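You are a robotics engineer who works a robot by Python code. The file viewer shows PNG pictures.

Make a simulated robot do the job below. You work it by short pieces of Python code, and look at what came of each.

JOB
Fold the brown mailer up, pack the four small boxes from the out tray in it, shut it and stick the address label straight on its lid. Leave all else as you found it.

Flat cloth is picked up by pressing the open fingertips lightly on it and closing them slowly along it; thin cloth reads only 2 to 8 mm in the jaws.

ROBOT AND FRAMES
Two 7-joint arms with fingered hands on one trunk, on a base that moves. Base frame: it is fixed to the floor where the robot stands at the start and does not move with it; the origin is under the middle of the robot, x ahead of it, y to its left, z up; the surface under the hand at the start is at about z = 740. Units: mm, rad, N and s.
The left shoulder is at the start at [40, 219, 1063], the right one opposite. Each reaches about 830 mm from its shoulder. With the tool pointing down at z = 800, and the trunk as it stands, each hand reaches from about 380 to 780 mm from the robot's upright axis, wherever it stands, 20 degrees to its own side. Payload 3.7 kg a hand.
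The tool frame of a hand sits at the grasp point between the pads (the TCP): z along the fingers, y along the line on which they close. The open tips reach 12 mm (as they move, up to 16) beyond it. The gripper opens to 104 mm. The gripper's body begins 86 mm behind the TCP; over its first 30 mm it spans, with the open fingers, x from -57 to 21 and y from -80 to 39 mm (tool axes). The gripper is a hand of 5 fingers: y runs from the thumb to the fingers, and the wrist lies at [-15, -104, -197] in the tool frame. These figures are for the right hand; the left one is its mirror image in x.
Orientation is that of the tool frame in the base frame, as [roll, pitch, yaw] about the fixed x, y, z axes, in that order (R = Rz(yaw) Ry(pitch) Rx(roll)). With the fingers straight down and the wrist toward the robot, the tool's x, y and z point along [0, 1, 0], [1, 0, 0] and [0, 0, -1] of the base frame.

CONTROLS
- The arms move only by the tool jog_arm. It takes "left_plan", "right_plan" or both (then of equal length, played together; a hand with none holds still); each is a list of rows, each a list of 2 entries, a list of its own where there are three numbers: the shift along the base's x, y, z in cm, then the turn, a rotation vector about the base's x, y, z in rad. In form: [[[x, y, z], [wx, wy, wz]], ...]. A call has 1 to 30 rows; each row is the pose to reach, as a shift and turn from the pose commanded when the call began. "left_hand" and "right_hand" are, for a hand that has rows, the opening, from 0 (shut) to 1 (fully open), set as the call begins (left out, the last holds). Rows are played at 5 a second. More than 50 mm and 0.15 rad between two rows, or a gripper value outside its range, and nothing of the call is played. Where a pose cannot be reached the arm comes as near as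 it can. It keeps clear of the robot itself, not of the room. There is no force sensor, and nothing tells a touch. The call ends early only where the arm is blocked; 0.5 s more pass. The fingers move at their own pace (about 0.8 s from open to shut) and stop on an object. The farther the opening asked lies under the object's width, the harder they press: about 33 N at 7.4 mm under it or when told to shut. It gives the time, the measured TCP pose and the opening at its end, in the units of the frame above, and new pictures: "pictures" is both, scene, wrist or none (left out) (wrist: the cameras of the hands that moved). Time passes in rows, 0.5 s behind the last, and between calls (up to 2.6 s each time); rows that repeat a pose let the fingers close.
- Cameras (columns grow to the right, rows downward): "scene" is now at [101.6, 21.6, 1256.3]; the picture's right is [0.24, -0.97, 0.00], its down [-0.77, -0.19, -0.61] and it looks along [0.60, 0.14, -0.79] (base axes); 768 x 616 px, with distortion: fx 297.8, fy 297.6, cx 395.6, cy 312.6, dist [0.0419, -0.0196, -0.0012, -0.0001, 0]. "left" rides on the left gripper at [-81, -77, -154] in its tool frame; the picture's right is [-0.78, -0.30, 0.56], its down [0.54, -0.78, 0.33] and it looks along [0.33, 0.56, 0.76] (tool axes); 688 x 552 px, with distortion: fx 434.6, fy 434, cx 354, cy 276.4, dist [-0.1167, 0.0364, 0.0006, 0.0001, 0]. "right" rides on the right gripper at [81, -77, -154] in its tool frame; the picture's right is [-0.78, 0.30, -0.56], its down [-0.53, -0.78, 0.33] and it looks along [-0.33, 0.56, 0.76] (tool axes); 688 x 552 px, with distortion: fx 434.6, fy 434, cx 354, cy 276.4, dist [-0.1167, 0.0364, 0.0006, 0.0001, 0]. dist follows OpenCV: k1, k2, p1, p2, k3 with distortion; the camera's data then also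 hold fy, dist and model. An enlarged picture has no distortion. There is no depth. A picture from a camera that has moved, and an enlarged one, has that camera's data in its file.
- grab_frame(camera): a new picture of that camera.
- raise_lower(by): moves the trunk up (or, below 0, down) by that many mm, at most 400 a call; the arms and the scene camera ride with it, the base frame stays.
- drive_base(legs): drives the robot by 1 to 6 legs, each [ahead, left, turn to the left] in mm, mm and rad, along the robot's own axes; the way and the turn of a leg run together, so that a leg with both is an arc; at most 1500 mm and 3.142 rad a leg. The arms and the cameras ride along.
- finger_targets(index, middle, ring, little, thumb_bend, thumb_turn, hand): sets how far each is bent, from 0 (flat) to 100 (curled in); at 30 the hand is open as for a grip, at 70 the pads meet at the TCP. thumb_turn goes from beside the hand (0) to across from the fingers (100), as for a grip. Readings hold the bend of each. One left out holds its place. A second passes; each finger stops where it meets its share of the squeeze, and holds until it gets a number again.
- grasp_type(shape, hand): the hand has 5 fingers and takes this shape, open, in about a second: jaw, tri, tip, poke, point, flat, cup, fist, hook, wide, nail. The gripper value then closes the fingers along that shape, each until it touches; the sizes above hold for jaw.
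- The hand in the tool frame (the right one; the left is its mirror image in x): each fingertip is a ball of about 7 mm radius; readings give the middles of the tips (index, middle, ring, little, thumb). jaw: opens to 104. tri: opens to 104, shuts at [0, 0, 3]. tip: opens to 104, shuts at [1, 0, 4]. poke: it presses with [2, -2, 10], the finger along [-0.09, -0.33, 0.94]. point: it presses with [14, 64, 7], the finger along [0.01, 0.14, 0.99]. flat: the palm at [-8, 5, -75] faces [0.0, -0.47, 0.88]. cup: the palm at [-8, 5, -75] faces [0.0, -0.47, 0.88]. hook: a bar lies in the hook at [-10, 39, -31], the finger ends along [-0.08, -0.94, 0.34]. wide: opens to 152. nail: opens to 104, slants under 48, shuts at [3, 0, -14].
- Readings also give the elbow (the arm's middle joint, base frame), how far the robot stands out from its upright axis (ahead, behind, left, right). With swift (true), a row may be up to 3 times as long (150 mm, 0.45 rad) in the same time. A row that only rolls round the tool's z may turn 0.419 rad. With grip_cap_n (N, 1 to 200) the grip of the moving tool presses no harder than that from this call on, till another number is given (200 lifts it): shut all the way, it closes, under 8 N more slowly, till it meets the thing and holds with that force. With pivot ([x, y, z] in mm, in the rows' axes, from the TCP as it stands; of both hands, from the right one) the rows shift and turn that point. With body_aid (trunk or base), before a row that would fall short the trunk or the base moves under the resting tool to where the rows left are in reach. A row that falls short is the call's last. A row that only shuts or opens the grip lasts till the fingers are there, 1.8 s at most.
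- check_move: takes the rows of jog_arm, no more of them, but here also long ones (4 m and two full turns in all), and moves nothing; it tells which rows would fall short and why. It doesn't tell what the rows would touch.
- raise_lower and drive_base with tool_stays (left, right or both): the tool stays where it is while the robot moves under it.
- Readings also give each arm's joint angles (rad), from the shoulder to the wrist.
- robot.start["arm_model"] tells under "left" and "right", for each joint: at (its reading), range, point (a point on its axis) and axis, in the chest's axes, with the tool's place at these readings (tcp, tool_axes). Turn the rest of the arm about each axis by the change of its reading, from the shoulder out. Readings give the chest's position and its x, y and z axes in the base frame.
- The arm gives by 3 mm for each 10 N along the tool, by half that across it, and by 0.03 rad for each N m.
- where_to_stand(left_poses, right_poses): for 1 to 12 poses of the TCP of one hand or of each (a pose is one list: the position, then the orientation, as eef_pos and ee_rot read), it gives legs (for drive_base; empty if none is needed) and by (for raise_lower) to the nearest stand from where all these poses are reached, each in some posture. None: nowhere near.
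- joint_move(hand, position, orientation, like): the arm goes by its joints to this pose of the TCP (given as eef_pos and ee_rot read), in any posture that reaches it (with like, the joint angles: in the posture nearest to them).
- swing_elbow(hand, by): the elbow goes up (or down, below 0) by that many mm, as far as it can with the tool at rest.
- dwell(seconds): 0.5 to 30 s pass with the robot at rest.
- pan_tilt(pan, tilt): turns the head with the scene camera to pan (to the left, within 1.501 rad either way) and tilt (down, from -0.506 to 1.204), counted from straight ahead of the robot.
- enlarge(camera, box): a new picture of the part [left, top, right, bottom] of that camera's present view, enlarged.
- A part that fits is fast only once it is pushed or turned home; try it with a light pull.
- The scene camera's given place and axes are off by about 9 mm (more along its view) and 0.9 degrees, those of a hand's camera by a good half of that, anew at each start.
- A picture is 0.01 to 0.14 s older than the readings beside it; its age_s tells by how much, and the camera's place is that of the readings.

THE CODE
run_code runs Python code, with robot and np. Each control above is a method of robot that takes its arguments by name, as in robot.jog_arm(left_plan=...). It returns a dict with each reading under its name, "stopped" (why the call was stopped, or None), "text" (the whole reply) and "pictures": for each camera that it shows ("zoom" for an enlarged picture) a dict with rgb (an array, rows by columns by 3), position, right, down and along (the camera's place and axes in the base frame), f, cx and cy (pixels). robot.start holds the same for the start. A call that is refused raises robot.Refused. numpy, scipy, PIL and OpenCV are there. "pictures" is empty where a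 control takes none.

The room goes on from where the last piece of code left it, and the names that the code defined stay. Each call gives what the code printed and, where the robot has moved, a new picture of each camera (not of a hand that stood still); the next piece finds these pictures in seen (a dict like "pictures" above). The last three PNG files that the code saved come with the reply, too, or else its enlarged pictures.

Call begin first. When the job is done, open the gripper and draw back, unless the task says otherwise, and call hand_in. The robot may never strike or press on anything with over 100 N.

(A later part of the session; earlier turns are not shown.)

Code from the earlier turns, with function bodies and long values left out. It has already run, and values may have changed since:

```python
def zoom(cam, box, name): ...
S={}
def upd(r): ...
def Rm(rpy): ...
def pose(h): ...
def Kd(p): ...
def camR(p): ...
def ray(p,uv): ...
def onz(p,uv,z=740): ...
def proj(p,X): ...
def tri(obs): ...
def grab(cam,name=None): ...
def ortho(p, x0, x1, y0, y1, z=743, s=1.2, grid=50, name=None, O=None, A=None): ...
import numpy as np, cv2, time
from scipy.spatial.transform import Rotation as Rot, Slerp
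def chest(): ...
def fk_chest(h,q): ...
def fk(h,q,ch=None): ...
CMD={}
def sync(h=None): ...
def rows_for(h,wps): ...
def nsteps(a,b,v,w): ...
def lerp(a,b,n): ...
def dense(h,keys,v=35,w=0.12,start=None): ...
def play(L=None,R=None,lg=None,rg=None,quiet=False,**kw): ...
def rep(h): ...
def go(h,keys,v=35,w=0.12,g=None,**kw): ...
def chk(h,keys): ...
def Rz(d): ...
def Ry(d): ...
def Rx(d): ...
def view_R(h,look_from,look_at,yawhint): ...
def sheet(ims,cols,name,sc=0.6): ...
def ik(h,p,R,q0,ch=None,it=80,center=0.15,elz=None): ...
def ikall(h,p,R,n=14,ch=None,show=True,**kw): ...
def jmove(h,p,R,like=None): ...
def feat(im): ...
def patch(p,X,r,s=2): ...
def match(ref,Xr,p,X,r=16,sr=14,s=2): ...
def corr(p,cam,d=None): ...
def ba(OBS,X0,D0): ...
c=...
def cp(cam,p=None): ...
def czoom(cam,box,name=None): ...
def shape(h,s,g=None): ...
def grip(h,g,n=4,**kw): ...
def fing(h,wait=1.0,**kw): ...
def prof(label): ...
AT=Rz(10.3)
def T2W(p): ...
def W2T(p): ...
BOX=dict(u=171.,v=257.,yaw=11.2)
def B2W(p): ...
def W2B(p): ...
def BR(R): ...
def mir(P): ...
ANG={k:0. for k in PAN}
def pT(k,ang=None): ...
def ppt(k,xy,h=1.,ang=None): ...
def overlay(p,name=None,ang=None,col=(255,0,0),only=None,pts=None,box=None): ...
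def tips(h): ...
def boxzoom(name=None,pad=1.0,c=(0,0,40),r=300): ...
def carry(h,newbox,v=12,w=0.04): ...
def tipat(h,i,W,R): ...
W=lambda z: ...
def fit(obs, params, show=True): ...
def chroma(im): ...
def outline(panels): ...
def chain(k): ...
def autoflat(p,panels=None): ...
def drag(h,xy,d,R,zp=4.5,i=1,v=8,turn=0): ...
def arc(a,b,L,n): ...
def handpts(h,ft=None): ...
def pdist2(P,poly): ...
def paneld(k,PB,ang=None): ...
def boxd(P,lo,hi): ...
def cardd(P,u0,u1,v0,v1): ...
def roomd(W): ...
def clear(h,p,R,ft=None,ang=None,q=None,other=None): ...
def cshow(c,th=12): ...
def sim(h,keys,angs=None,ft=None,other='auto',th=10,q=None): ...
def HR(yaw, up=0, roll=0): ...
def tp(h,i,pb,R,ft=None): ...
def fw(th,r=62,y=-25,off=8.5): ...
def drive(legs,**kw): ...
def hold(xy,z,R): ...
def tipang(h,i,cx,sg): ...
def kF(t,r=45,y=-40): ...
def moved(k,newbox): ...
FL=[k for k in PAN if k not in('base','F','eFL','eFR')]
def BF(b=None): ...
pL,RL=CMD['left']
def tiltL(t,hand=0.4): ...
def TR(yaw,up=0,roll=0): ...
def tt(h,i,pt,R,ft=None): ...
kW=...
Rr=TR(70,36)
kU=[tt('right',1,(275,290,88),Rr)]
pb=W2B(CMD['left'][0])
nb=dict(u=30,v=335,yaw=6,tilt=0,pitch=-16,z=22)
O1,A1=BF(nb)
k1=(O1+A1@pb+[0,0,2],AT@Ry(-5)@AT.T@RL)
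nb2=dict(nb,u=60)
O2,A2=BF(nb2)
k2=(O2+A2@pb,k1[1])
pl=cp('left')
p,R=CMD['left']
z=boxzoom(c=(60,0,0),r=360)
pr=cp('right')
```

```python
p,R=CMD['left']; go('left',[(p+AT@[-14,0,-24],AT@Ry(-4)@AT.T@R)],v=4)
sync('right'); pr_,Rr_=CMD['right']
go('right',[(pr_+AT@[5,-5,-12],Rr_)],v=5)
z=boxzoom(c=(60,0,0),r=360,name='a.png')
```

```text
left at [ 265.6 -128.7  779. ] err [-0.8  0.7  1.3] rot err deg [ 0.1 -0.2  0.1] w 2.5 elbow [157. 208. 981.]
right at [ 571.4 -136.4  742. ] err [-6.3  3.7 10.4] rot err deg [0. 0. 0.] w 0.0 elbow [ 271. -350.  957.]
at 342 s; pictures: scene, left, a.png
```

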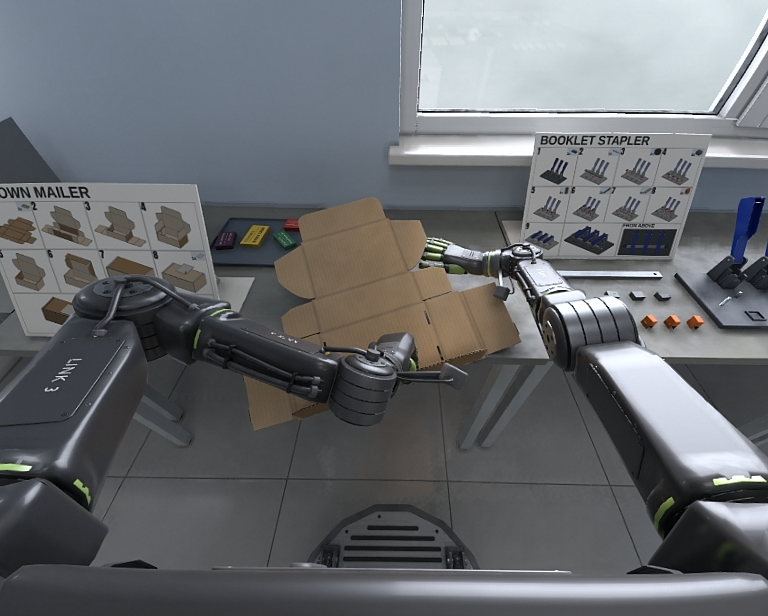

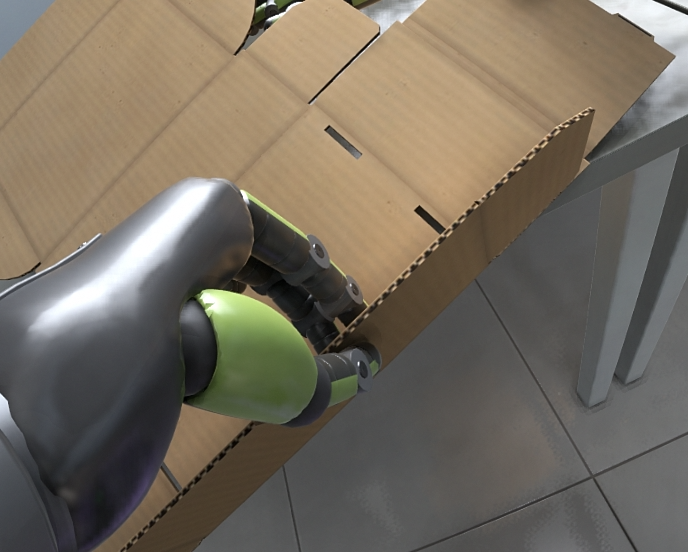

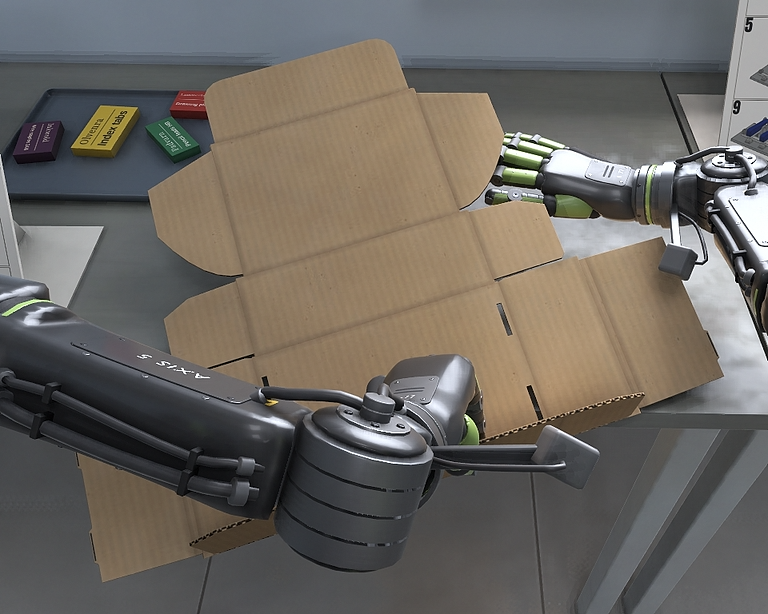

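```python
sync('right'); t0=W2T(tips('right'))[1]; print(t0)
ks=[tt('right',1,t0+[-2,-45,8],TR(66,28)),tt('right',1,t0+[-8,-110,25],TR(64,18)),tt('right',1,t0+[-30,-150,90],TR(60,8))]
print(chk('right',ks))
go('right',ks,v=12,w=0.05)
go('left',[(pL+AT@[8,-4,2],RL)],v=5,w=0.03)
for k in ('z','pitch','roll','tilt'): BOX[k]=0
ANG.update(B=0,dR=0,F=94); BOX.update(u=10,v=345,yaw=20)
z=boxzoom(c=(60,0,0),r=380); autoflat(z,FL); overlay(z,'a.png');
```

```text
[275.  290.7  77.8]
every row is in reach
right fingertips at the last pose, as now bent (base frame): [[570.0, -221.0, 907.0], [595.0, -216.0, 908.0], [611.0, -232.0, 911.0], [626.0, -261.0, 921.0], [529.0, -249.0, 928.0]]
right at [ 550.9 -309.6  873.2] err [-0.2 -0.4 -0.2] rot err deg [ 0.  -0.3  0.2] w 0.0 elbow [ 249. -496.  958.]
left at [ 265.4 -130.1  805.3] err [-1.4 -0.7  1.3] rot err deg [ 0.2 -0.1  0.3] w 2.5 elbow [ 158.  215. 1009.]
box [ -2.6 342.5  16.9] score 0.45
at 349 s; pictures: scene, right, left, a.png
```

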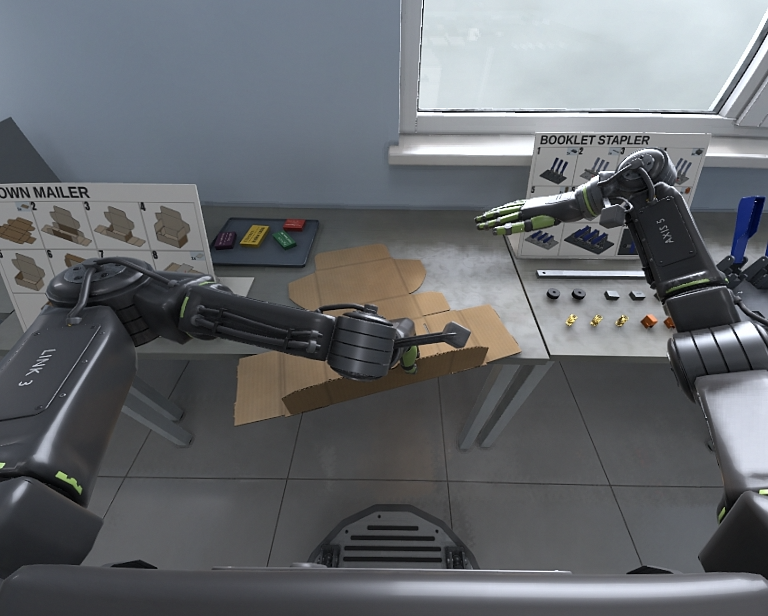

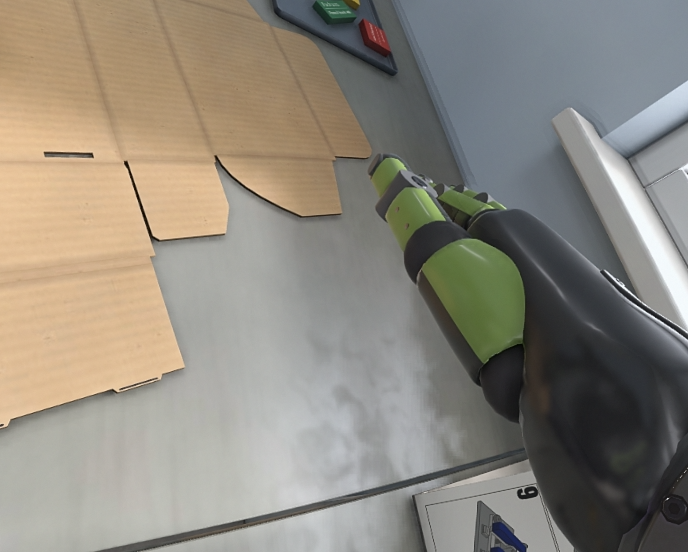

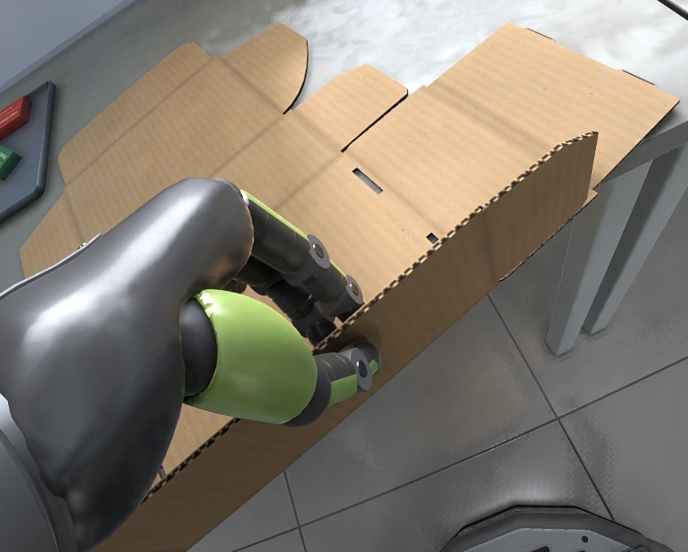

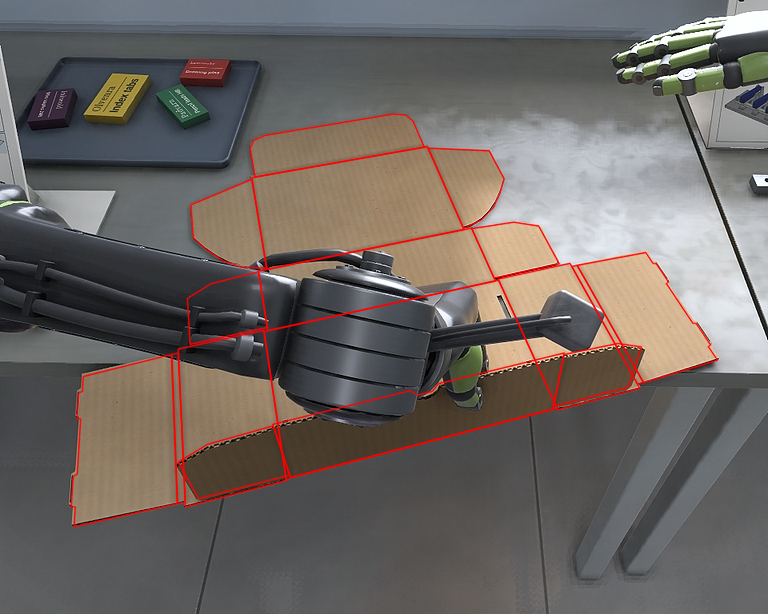

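```python
shape('right','jaw'); upd(robot.dwell(seconds=1))
RRh=HR(78,-1)
kH=[hold((118,-100),120,RRh),hold((118,-100),20,RRh)]
qR=sim('right',kH); print(qR,chk('right',kH))
pL,RL=CMD['left']; pbL=W2B(pL); print(pbL)
flat0=dict(BOX)
def swingL(t,f=0.6):
    O,A=BF(flat0); c=np.array([76,0,1.]); return (O+A@(c+Ry(t)@(pbL-c)),A@Ry(t*f)@A.T@RL)
def swingbox(t):
    O,A=BF(flat0); c=np.array([76,0,1.]); P=W2T(O+A@(c-Ry(t)@c)); return dict(flat0,u=P[0],v=P[1],z=P[2],pitch=t)
for t in (30,45,55,65):
    BOX.update(swingbox(t)); ANG['B']=t
    print(t,'R:',cshow(clear('right',*kH[1],q=qR,other=swingL(t)),30)); sim('left',[swingL(t)],other=kH[1])
BOX.update(flat0); ANG['B']=0
print(chk('left',[swingL(t) for t in (15,30,45,55,65)]))
```

```text
0 e0 m0.63 
1 e0 m0.64 B:4(middle) table:6(middle) eBR:9(thumb) lid:9(ring)
[ 1.3  0.2 -1.4  0.8 -1.2  1.2  1.9] every row is in reach
right fingertips at the last pose, as now bent (base frame): [[446.0, -45.0, 756.0], [461.0, -38.0, 756.0], [478.0, -32.0, 760.0], [493.0, -31.0, 779.0], [483.0, -155.0, 760.0]]
[-75.  -36.5  64. ]
30 R: B:4(middle) table:6(middle) eBR:9(thumb) lid:9(ring) SR:24(thumb) eFR:26(cam)
0 e0 m0.61 F:-5(index)
45 R: eFR:1(cam) B:4(middle) table:6(middle) eBR:9(thumb) lid:9(ring) SR:25(thumb) F:26(cam)
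0 e0 m0.67 F:-5(index)
55 R: B:4(middle) table:6(middle) eFR:8(cam) eBR:9(thumb) lid:9(ring) SR:25(thumb) other:35(palm/ring)
0 e0 m0.62 F:-5(index) other:35(ring/palm)
65 R: eFR:3(wrist) B:4(middle) table:6(middle) eBR:9(thumb) lid:9(ring) SR:17(cam) F:20(wrist) other:26(palm/ring) TR:30(cam)
0 e0 m0.54 F:-5(index) other:26(ring/palm)
every row is in reach
left fingertips at the last pose, as now bent (base frame): [[403.0, -70.0, 899.0], [394.0, -54.0, 897.0], [430.0, -37.0, 856.0], [431.0, -15.0, 865.0], [390.0, -65.0, 908.0]]
at 352 s; pictures: scene, right
```

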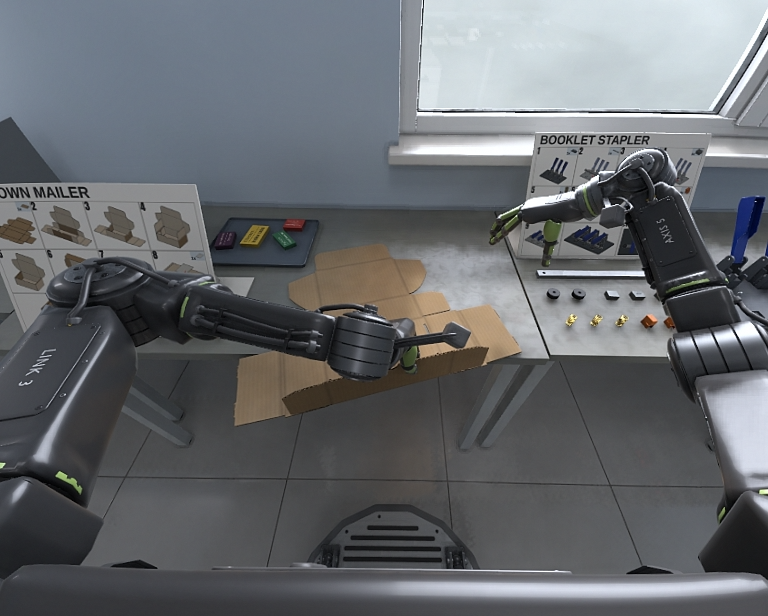

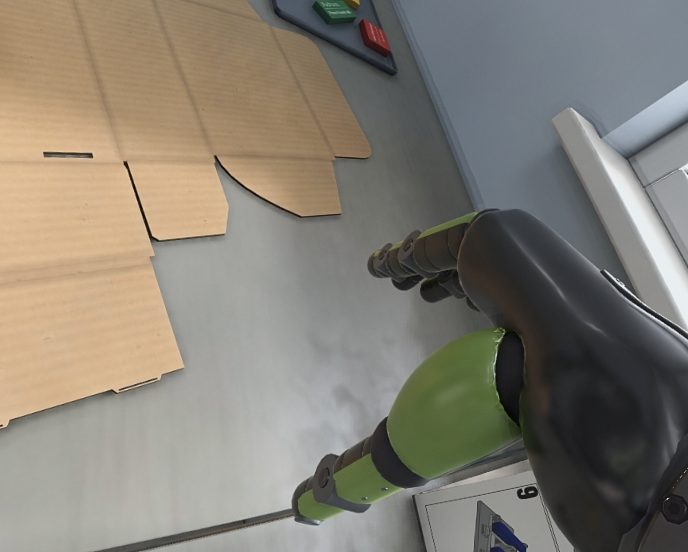

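```python
for yw,xy in ((90,(112,-112)),(96,(114,-108))):
    RRh=HR(yw,-1); kH=[hold(xy,120,RRh),hold(xy,20,RRh)]
    qR=sim('right',kH); print(qR,chk('right',kH)[:90])
    for t in (30,38,45,55,62):
        BOX.update(swingbox(t)); ANG['B']=t
        print(t,'R:',cshow(clear('right',*kH[1],q=qR,other=swingL(t)),25))
    BOX.update(flat0); ANG['B']=0
```

```text
0 e0 m0.49 
1 e0 m0.56 B:4(middle) table:6(middle) eBR:9(thumb)
[ 1.4  0.2 -1.4  0.6 -1.1  1.4  1.6] every row is in reach
right fingertips at the last pose, as now bent (base frame): [[436.0
30 R: B:4(middle) table:6(middle) eBR:9(thumb) lid:13(ring) base:24(index)
38 R: B:4(middle) table:6(middle) eBR:9(thumb) lid:13(ring) eFR:22(cam) base:24(index)
45 R: B:4(middle) table:6(middle) eBR:9(thumb) eFR:10(cam) lid:13(ring) base:24(index)
55 R: B:4(middle) eFR:5(cam) table:6(middle) eBR:9(thumb) lid:13(ring) base:24(index)
62 R: B:4(middle) table:6(middle) eBR:9(thumb) eFR:10(cam) lid:13(ring) base:24(index) SR:24(cam) other:37(middle/ring)
0 e0 m0.41 
1 e0 m0.39 B:4(middle) table:6(middle) eBR:9(thumb)
[ 1.4  0.1 -1.5  0.4 -1.1  1.5  1.5] every row is in reach
right fingertips at the last pose, as now bent (base frame): [[431.0
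30 R: B:4(middle) table:6(middle) eBR:9(thumb) lid:16(ring) base:20(index)
38 R: B:4(middle) table:6(middle) eBR:9(thumb) lid:16(ring) base:20(index)
45 R: B:4(middle) table:6(middle) eBR:9(thumb) eFR:15(cam) lid:16(ring) base:20(index)
55 R: eFR:3(cam) B:4(middle) table:6(middle) eBR:9(thumb) lid:16(ring) base:20(index) other:38(palm/ring)
62 R: B:4(middle) table:6(middle) eFR:7(cam) eBR:9(thumb) lid:16(ring) base:20(index) other:33(middle/ring)
at 352 s; pictures: scene
```

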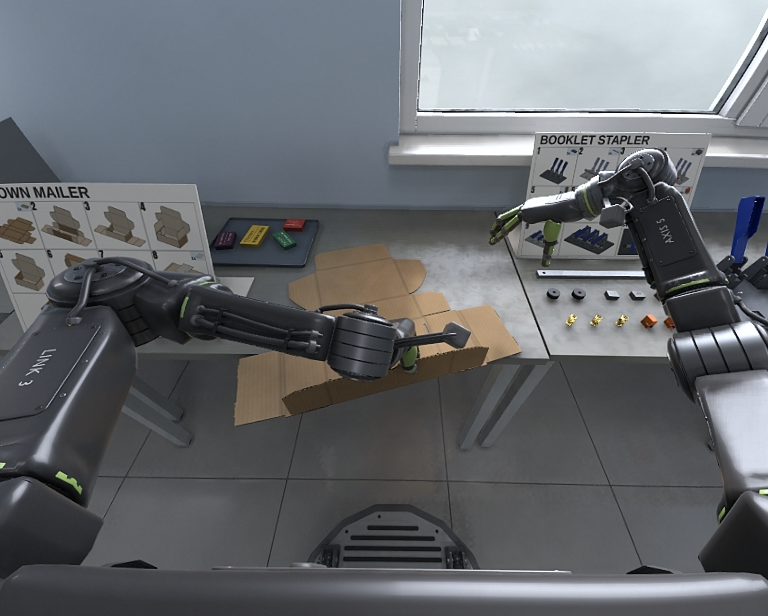

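```python
RRh=HR(90,-1); xy=(112,-113)
go('right',[hold(xy,130,RRh),hold(xy,20,RRh)],v=25); go('right',[hold(xy,9,RRh)],v=4); print(W2B(tips('right')))
go('left',[swingL(t) for t in (8,16,24,32,40)],v=7,w=0.04)
BOX.update(swingbox(40)); ANG['B']=40
z=boxzoom(c=(60,0,0),r=380); overlay(z,'a.png'); rep('right')
```

```text
right at [ 470.  -111.8  761.3] err [1.8 0.4 1.3] rot err deg [ 0.  -0.1  0.1] w 103.1 elbow [ 271. -338.  954.]
right at [ 467.  -110.5  754. ] err [-1.2  1.7  5. ] rot err deg [ 0.9 -0.1  0.2] w 102.6 elbow [ 269. -338.  955.]
[[ 105.3  -54.8    9.7]
 [ 122.5  -53.3    9.5]
 [ 139.9  -51.1   14.3]
 [ 153.9  -54.1   33.1]
 [ 111.9 -171.5   12.5]]
left at [332.4 -93.6 887.2] err [-1.9  1.2  0.9] rot err deg [ 0.1  0.4 -0.1] w 2.7 elbow [ 148.  238. 1043.]
right at [ 469.6 -110.6  756.3] err [1.4 1.6 7.3] rot err deg [1.2 0.2 0.1] w 102.8 elbow [ 268. -335.  949.]
at 361 s; pictures: scene, right, left, a.png
```

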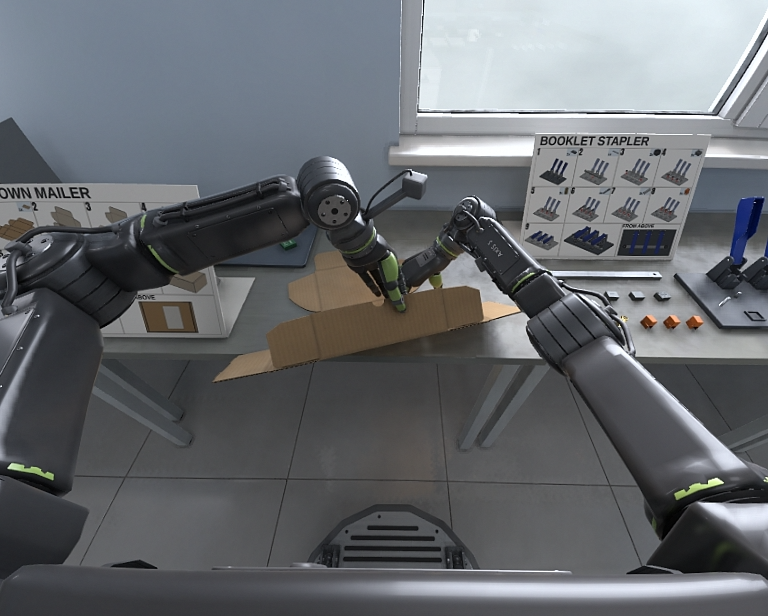

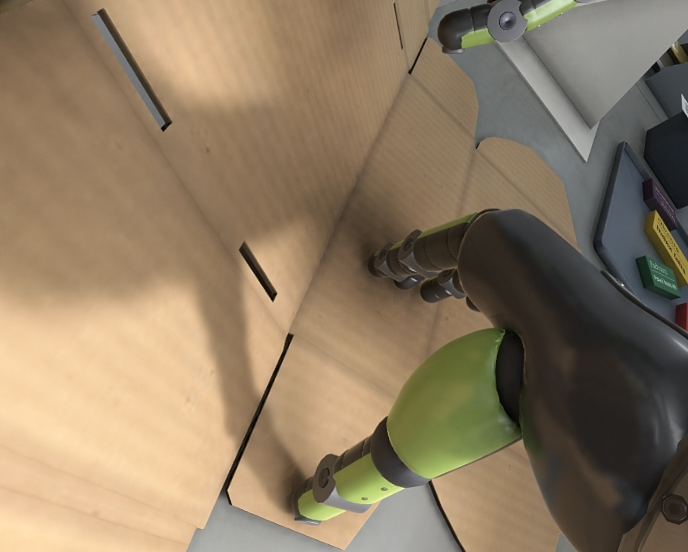

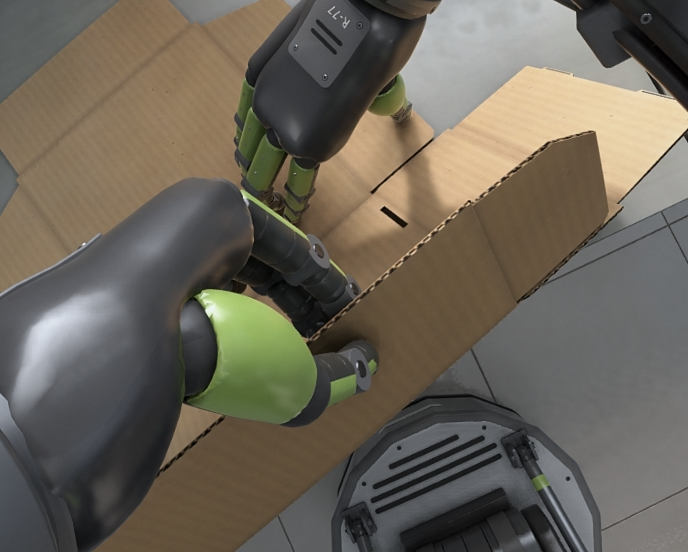

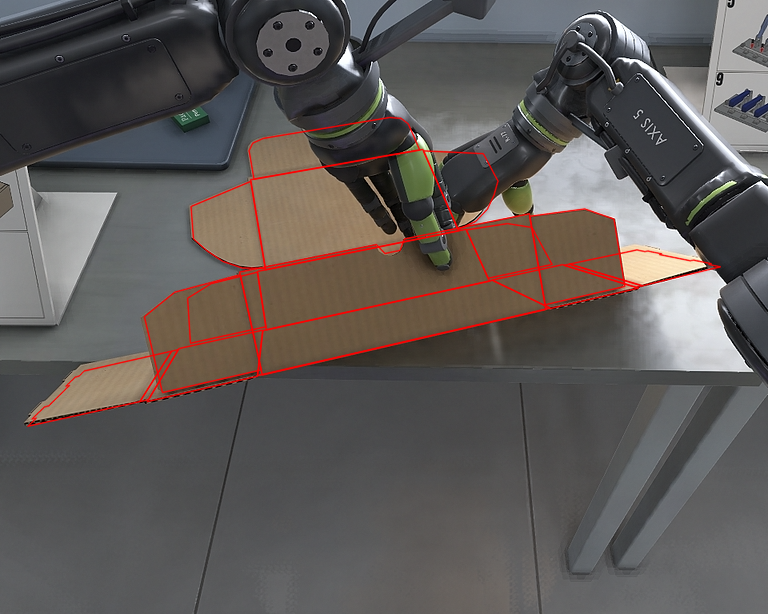

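```python
go('left',[swingL(t) for t in (48,55,62)],v=6,w=0.04)
BOX.update(swingbox(62)); ANG['B']=62
z=boxzoom(c=(60,0,0),r=380); overlay(z,'a.png'); rep('right')
go('left',[swingL(t) for t in (55,45,38)],v=8,w=0.04)
BOX.update(swingbox(38)); ANG['B']=38
go('right',[hold((0,0),0,RRh) and (CMD['right'][0]+[0,0,15],CMD['right'][1])],v=6)
```

```text
left at [387.5 -67.6 904. ] err [-0.1 -0.1  0.1] rot err deg [-0.2 -0.  -0.1] w 2.9 elbow [ 166.  208. 1041.]
right at [ 470.2 -110.5  754.4] err [2.  1.7 5.4] rot err deg [0.9 0.1 0.1] w 102.7 elbow [ 267. -335.  949.]
left at [329.2 -96.5 884.2] err [-0.6  0.6  0.6] rot err deg [-0.   0.1  0.2] w 2.7 elbow [ 147.  234. 1039.]
right at [ 467.6 -111.6  765.6] err [-0.6  0.6  1.6] rot err deg [-0.  -0.1  0.1] w 102.8 elbow [ 264. -338.  953.]
at 367 s; pictures: scene, right, left, a.png
```

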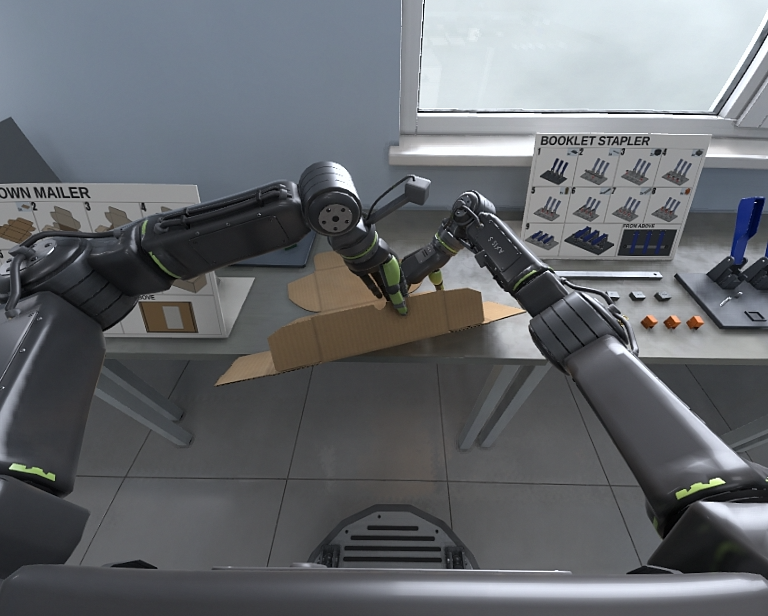

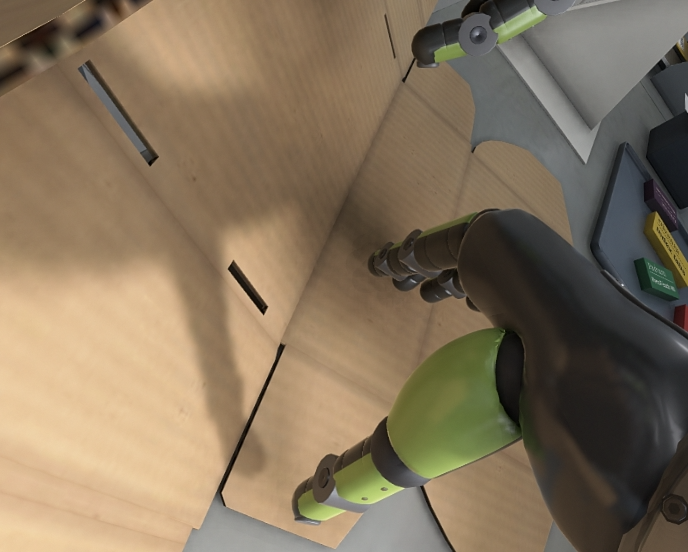

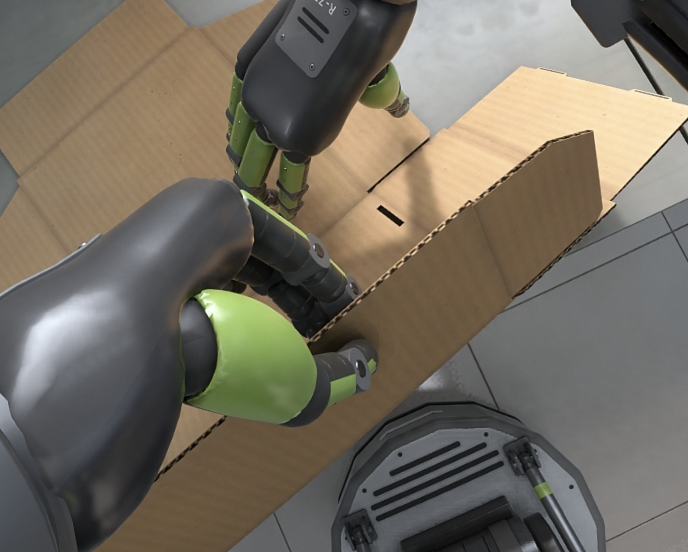

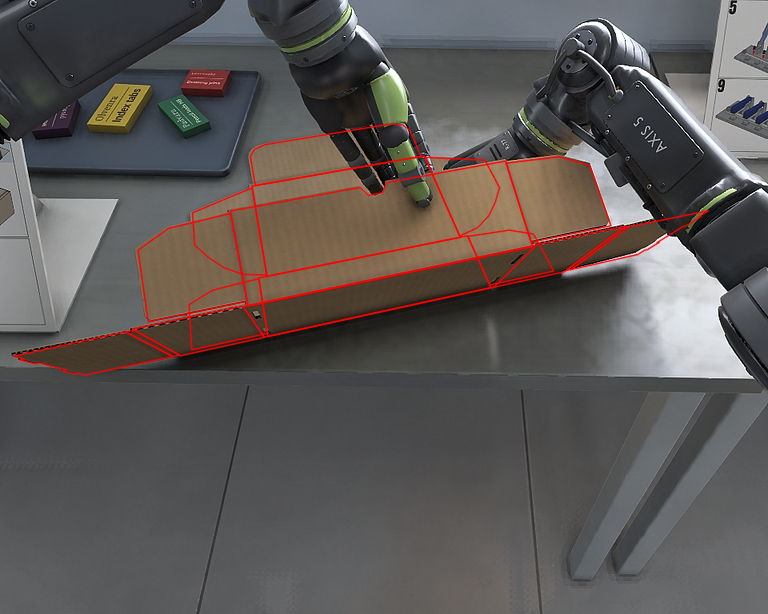

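```python
p,R=CMD['right']; A0=BF(flat0)[1]
go('right',[(p+A0@[15,-25,15],R),(p+A0@[10,-110,40],R),(p+A0@[-40,-190,130],TR(70,0))],v=20)
go('left',[swingL(t) for t in (30,20,10,0)],v=8,w=0.04)
BOX.update(flat0); BOX.update(z=0,pitch=0); ANG['B']=38
z=boxzoom(c=(60,0,40),r=380); autoflat(z,['SL','TL','IL','SR','TR','IR']); overlay(z,'a.png');
```

```text
right at [ 508.2 -168.2  791.3] err [ -11.1  131.3 -102.7] rot err deg [-1.  -0.1 36.8] w 102.7 elbow [ 277. -304. 1031.]
left at [ 266.2 -126.9  804.3] err [-0.6  2.5  0.3] rot err deg [-0.1 -0.1  0.3] w 2.7 elbow [ 160.  213. 1009.]
box [ -3.8 343.6  16.7] score 0.47
at 372 s; pictures: scene, right, left, a.png
```

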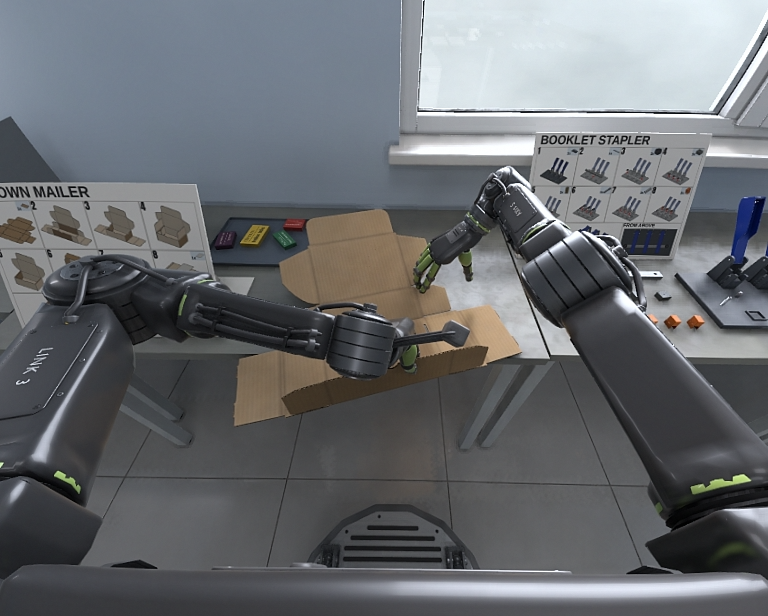

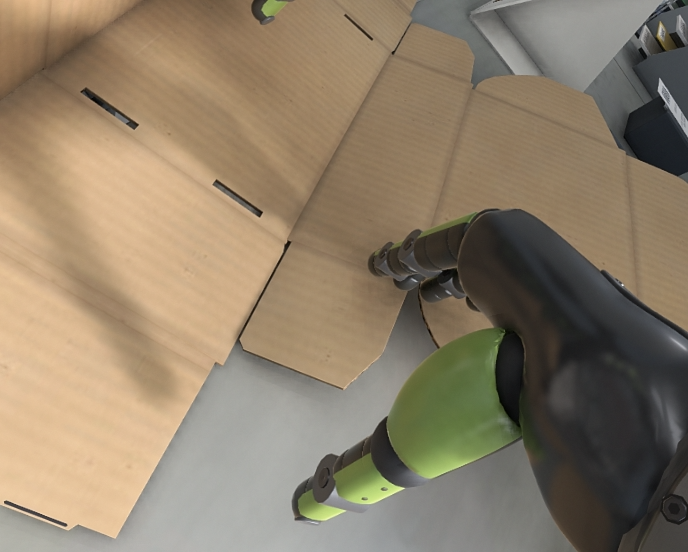

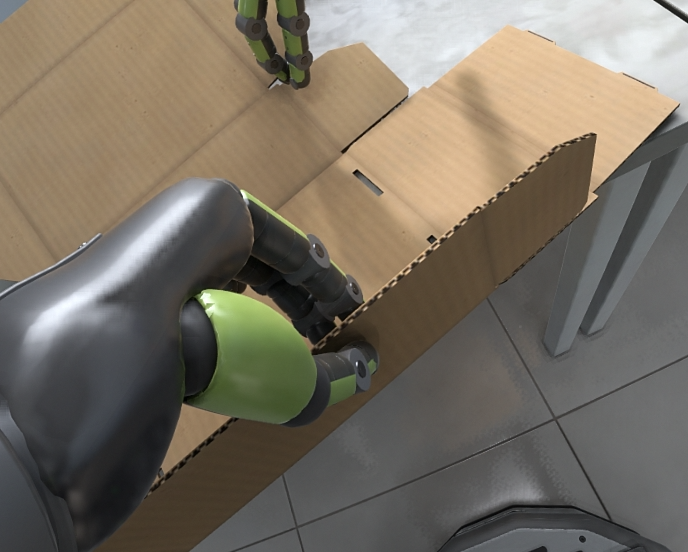

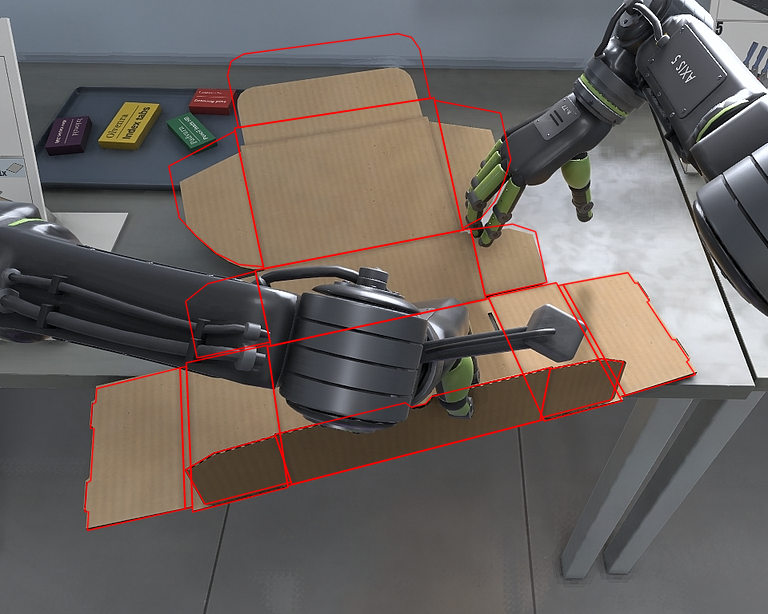

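```python
lib=r'''
LAST={}
def play(L=None,R=None,lg=None,rg=None,quiet=False,**kw):
    n=max(len(L or []),len(R or []))
    if L: L=L+[L[-1]]*(n-len(L))
    if R: R=R+[R[-1]]*(n-len(R))
    for i in range(0,n,30):
        a=dict(kw)
        if L:
            a['left_plan']=rows_for('left',L[i:i+30])
            if lg is not None and i==0: a['left_hand']=lg
        if R:
            a['right_plan']=rows_for('right',R[i:i+30])
            if rg is not None and i==0: a['right_hand']=rg
        ck=robot.check_move(**{k:v for k,v in a.items() if k.endswith('_plan')})['text']
        if 'every row is in reach' not in ck or 'fall short' in ck:
            print('NOT RUN:',ck.split('\n')[0][:400]); raise RuntimeError('would fall short')
        r=upd(robot.jog_arm(**a)); LAST['r']=r
        bad=r['stopped'] or 'short' in r['text']
        for h,x in (('left',L),('right',R)):
            if x and np.linalg.norm(pose(h)[0]-x[i:i+30][-1][0])>25: bad=True
        if bad:
            print('STOPPED:',r['stopped'],[l for l in r['text'].split('\n') if not l.split(':')[0] in S or 'short' in l][:4])
            if L: sync('left')
            if R: sync('right')
            raise RuntimeError('stopped')
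        if L: CMD['left']=L[i:i+30][-1]
        if R: CMD['right']=R[i:i+30][-1]
    if not quiet:
        for h,x in (('left',L),('right',R)):
            if x: rep(h)
    return r
def rep(h):
    p,R=pose(h); print(h,'B',W2B(p),'err',(p-CMD[h][0])@BF()[1],'rot %.1f'%np.degrees(Rot.from_matrix(R@CMD[h][1].T).magnitude()),'w',S[h+'_grip_width'],'q',' '.join('%.2f'%x for x in S[h+'_joint angles']))
'''
open('lib6.py','w').write(lib); exec(lib)
sync('right'); p,R=CMD['right']
go('right',[(p+AT@[-25,-10,35],R),(p+AT@[-60,-90,90],TR(80,0)),(T2W([120,80,200]),TR(60,0))],v=20)
z=boxzoom(c=(60,0,40),r=380); overlay(z,'a.png');
```

```text
right B [  41.2 -287.2  201.1] err [-1.5  0.9  1.1] rot 0.3 w 102.7 q 1.19 0.67 -0.58 1.37 -1.71 1.65 2.60
at 376 s; pictures: scene, right, a.png
```

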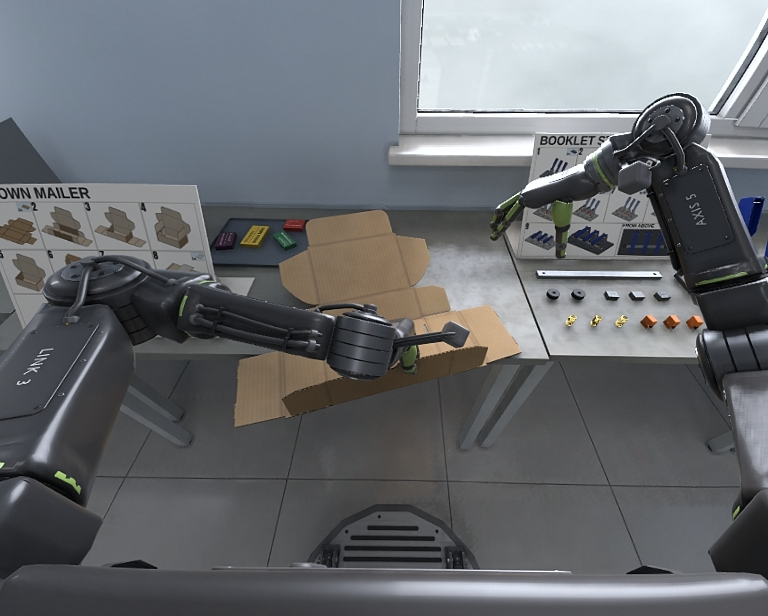

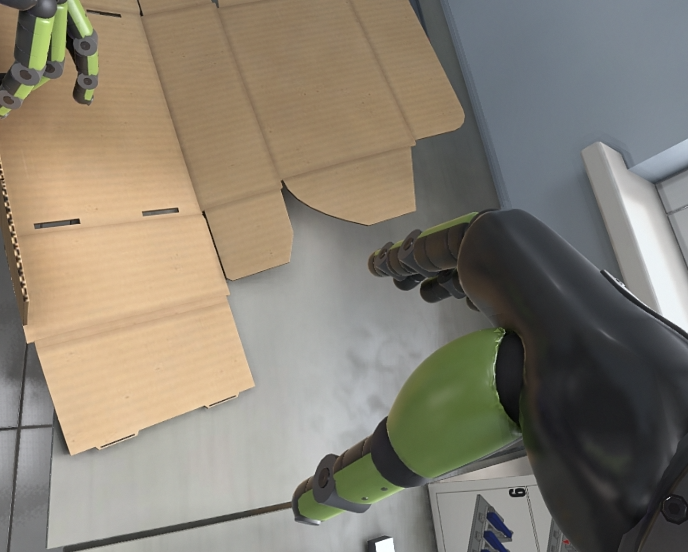

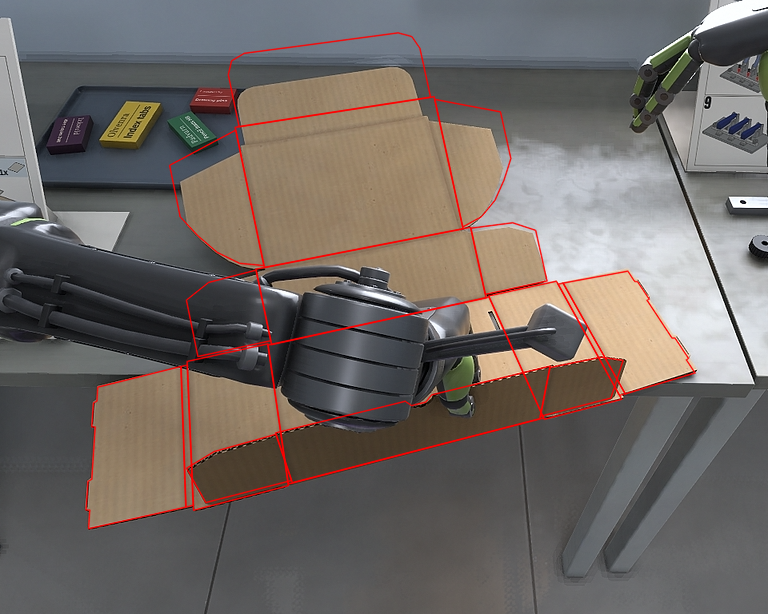

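```python
ANG.update(B=36,lid=-8)
Rq=TR(45,-8)
piv=np.array([0,-200,0.]); pw=B2W(piv); print(W2T(pw))
ks=[tp('right',1,(0,-200,120),Rq),tp('right',1,(0,-200,18),Rq)]
sim('right',ks)
go('right',ks,v=25); go('right',[tp('right',1,(0,-200,7.5),Rq)],v=3)
def rotabout(k,pw,d): return (pw+Rz(d)@(k[0]-pw),Rz(d)@k[1])
kl0=CMD['left']; kr0=CMD['right']
ds=np.linspace(0,-18.5,12)[1:]
print(chk('left',[rotabout(kl0,pw,-18.5)])[:80])
play(L=[(rotabout(kl0,pw,d)[0],Rz(d*0.6)@kl0[1]) for d in ds],R=[rotabout(kr0,pw,d) for d in ds])
c=W2T(pw+Rz(-17)@(BF()[0]-pw)); BOX.update(u=c[0],v=c[1],yaw=0)
z=boxzoom(c=(60,0,40),r=380); autoflat(z,['SL','TL','IL','SR','TR','IR']); overlay(z,'a.png');
```

```text
[ 53.7 152.1   0. ]
0 e91 m0.02 
1 e0 m0.04 TR:8(middle) SR:8(middle) IR:8(middle) table:10(middle)
NOT RUN: right hand would fall short: row 6 (row 6: joint 6, 7 at its end (1 is at the shoulder); short by 5.0 mm and 0.017 rad; another posture of the arm reaches the last pose; with body_aid the robot looks for a place from which the rows are in reach)
Traceback (most recent call last):
  File "code69", line 6, in <module>
    go('right',ks,v=25); go('right',[tp('right',1,(0,-200,7.5),Rq)],v=3)
    ~~^^^^^^^^^^^^^^^^^
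RuntimeError: would fall short
at 376 s; pictures: scene
```

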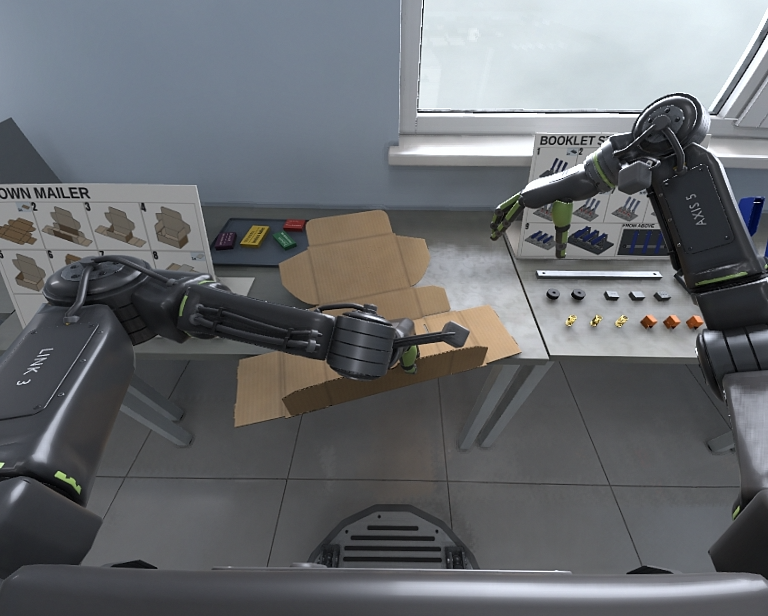

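```python
def flipseq(h):
    q=np.array(S[h+'_joint angles']); s5=-np.sign(q[4]); s7=-np.sign(q[6])
    f=q.copy(); f[4]+=s5*np.pi; f[5]*=-1; f[6]+=s7*np.pi
    a=q.copy(); a[5]*=0.5; b=q.copy(); b[5]=0.15*np.sign(q[5]); c=f.copy(); c[5]=0.15*np.sign(f[5]); d=f.copy(); d[5]*=0.5
    return [a,b,c,d,f]
def flipcheck(h,seq):
    q0=np.array(S[h+'_joint angles']); h2='left' if h=='right' else 'right'; worst={}
    for qq in seq:
        for t in (0.33,0.66,1):
            q=q0+(qq-q0)*t; p,R,_,_=fk(h,q)
            for k,v in clear(h,p,R,q=q,other=CMD[h2]).items():
                if k not in worst or v[0]<worst[k][0]: worst[k]=v
        q0=qq
    print(sorted([(round(v[0]),k,v[1]) for k,v in worst.items()])[:4]); return min(v[0] for v in worst.values())
def flip(h,seq):
    for qq in seq:
        p,R,_,_=fk(h,qq); jmove(h,p,R,like=qq)
seq=flipseq('right')
if flipcheck('right',seq)>60: flip('right',seq)
```

```text
[(169, 'eBR', np.str_('index')), (171, 'dR', np.str_('middle')), (175, 'parts', np.str_('thumb')), (188, 'IR', np.str_('index'))]
right jmove None [ 598.3 -244.4 1066.5] [1.23, 0.72, -0.66, 1.37, -1.66, 0.78, 2.61] elbow [239.5, -527.8, 990.6]
right jmove None [ 632.2 -274.  1206.3] [1.19, 0.66, -0.54, 1.36, -1.7, 0.18, 2.56] elbow [247.0, -516.0, 973.5]
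right jmove None [ 630.7 -274.4 1204.7] [1.18, 0.67, -0.56, 1.37, 1.41, -0.15, -0.53] elbow [243.4, -517.0, 976.4]
right jmove None [ 597.3 -242.  1065.7] [1.26, 0.74, -0.72, 1.37, 1.52, -0.74, -0.52] elbow [238.0, -531.1, 996.5]
right jmove None [ 482.6 -300.7  938.3] [1.19, 0.69, -0.6, 1.37, 1.44, -1.63, -0.54] elbow [241.6, -522.1, 978.7]
at 388 s; pictures: scene
```

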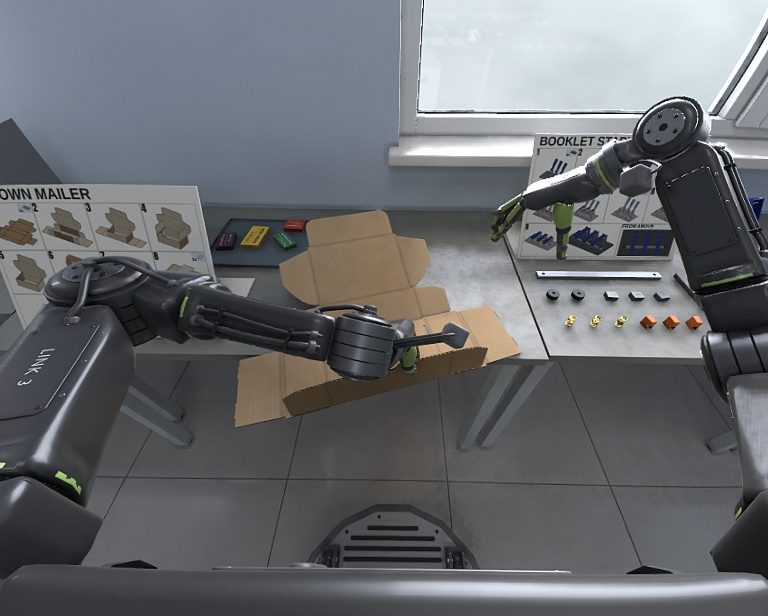

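```python
Rq=TR(75,-8)
piv=np.array([10,-200,0.]); pw=B2W(piv); print(W2T(pw))
ks=[tp('right',1,(10,-200,120),Rq),tp('right',1,(10,-200,18),Rq)]
sim('right',ks)
go('right',ks,v=25); go('right',[tp('right',1,(10,-200,7.5),Rq)],v=3)
def rotabout(k,pw,d): return (pw+Rz(d)@(k[0]-pw),Rz(d)@k[1])
kl0=CMD['left']; kr0=CMD['right']
ds=np.linspace(0,-18.5,12)[1:]
print(cshow(clear('right',*rotabout(kr0,pw,-18.5),other=rotabout(kl0,pw,-18.5))))
play(L=[(rotabout(kl0,pw,d)[0],Rz(d*0.6)@kl0[1]) for d in ds],R=[rotabout(kr0,pw,d) for d in ds])
c=W2T(pw+Rz(-17)@(BF()[0]-pw)); BOX.update(u=c[0],v=c[1],yaw=0)
z=boxzoom(c=(60,0,40),r=380); autoflat(z,['SL','TL','IL','SR','TR','IR']); overlay(z,'a.png');
```

```text
[ 63.3 155.    0. ]
0 e0 m0.54 
1 e0 m0.77 TR:8(middle) SR:8(middle) IR:8(middle) table:10(middle)
right B [ -29.8 -241.5   30.8] err [-0.5  1.4  0.5] rot 0.1 w 102.7 q 0.81 0.76 -0.69 1.65 1.38 -1.49 -0.70
right B [ -28.6 -241.7   22.5] err [0.7 1.1 2.7] rot 0.2 w 102.3 q 0.79 0.76 -0.69 1.64 1.37 -1.47 -0.71
SR:-2(index) TR:-1(middle) IR:-1(middle) table:-0(index)
left B [-18.9 -20.4  64.3] err [-0.5 -0.7  0.3] rot 0.3 w 2.3 q 1.44 0.58 -1.63 2.08 0.87 -1.16 1.52
right B [ -39.1 -227.1   22.5] err [1.8 1.1 2.7] rot 0.8 w 103.1 q 0.70 0.81 -0.66 1.83 1.21 -1.38 -0.29
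box [ 51.9 358.4   0.6] score 0.36
at 394 s; pictures: scene, right, left, a.png
```

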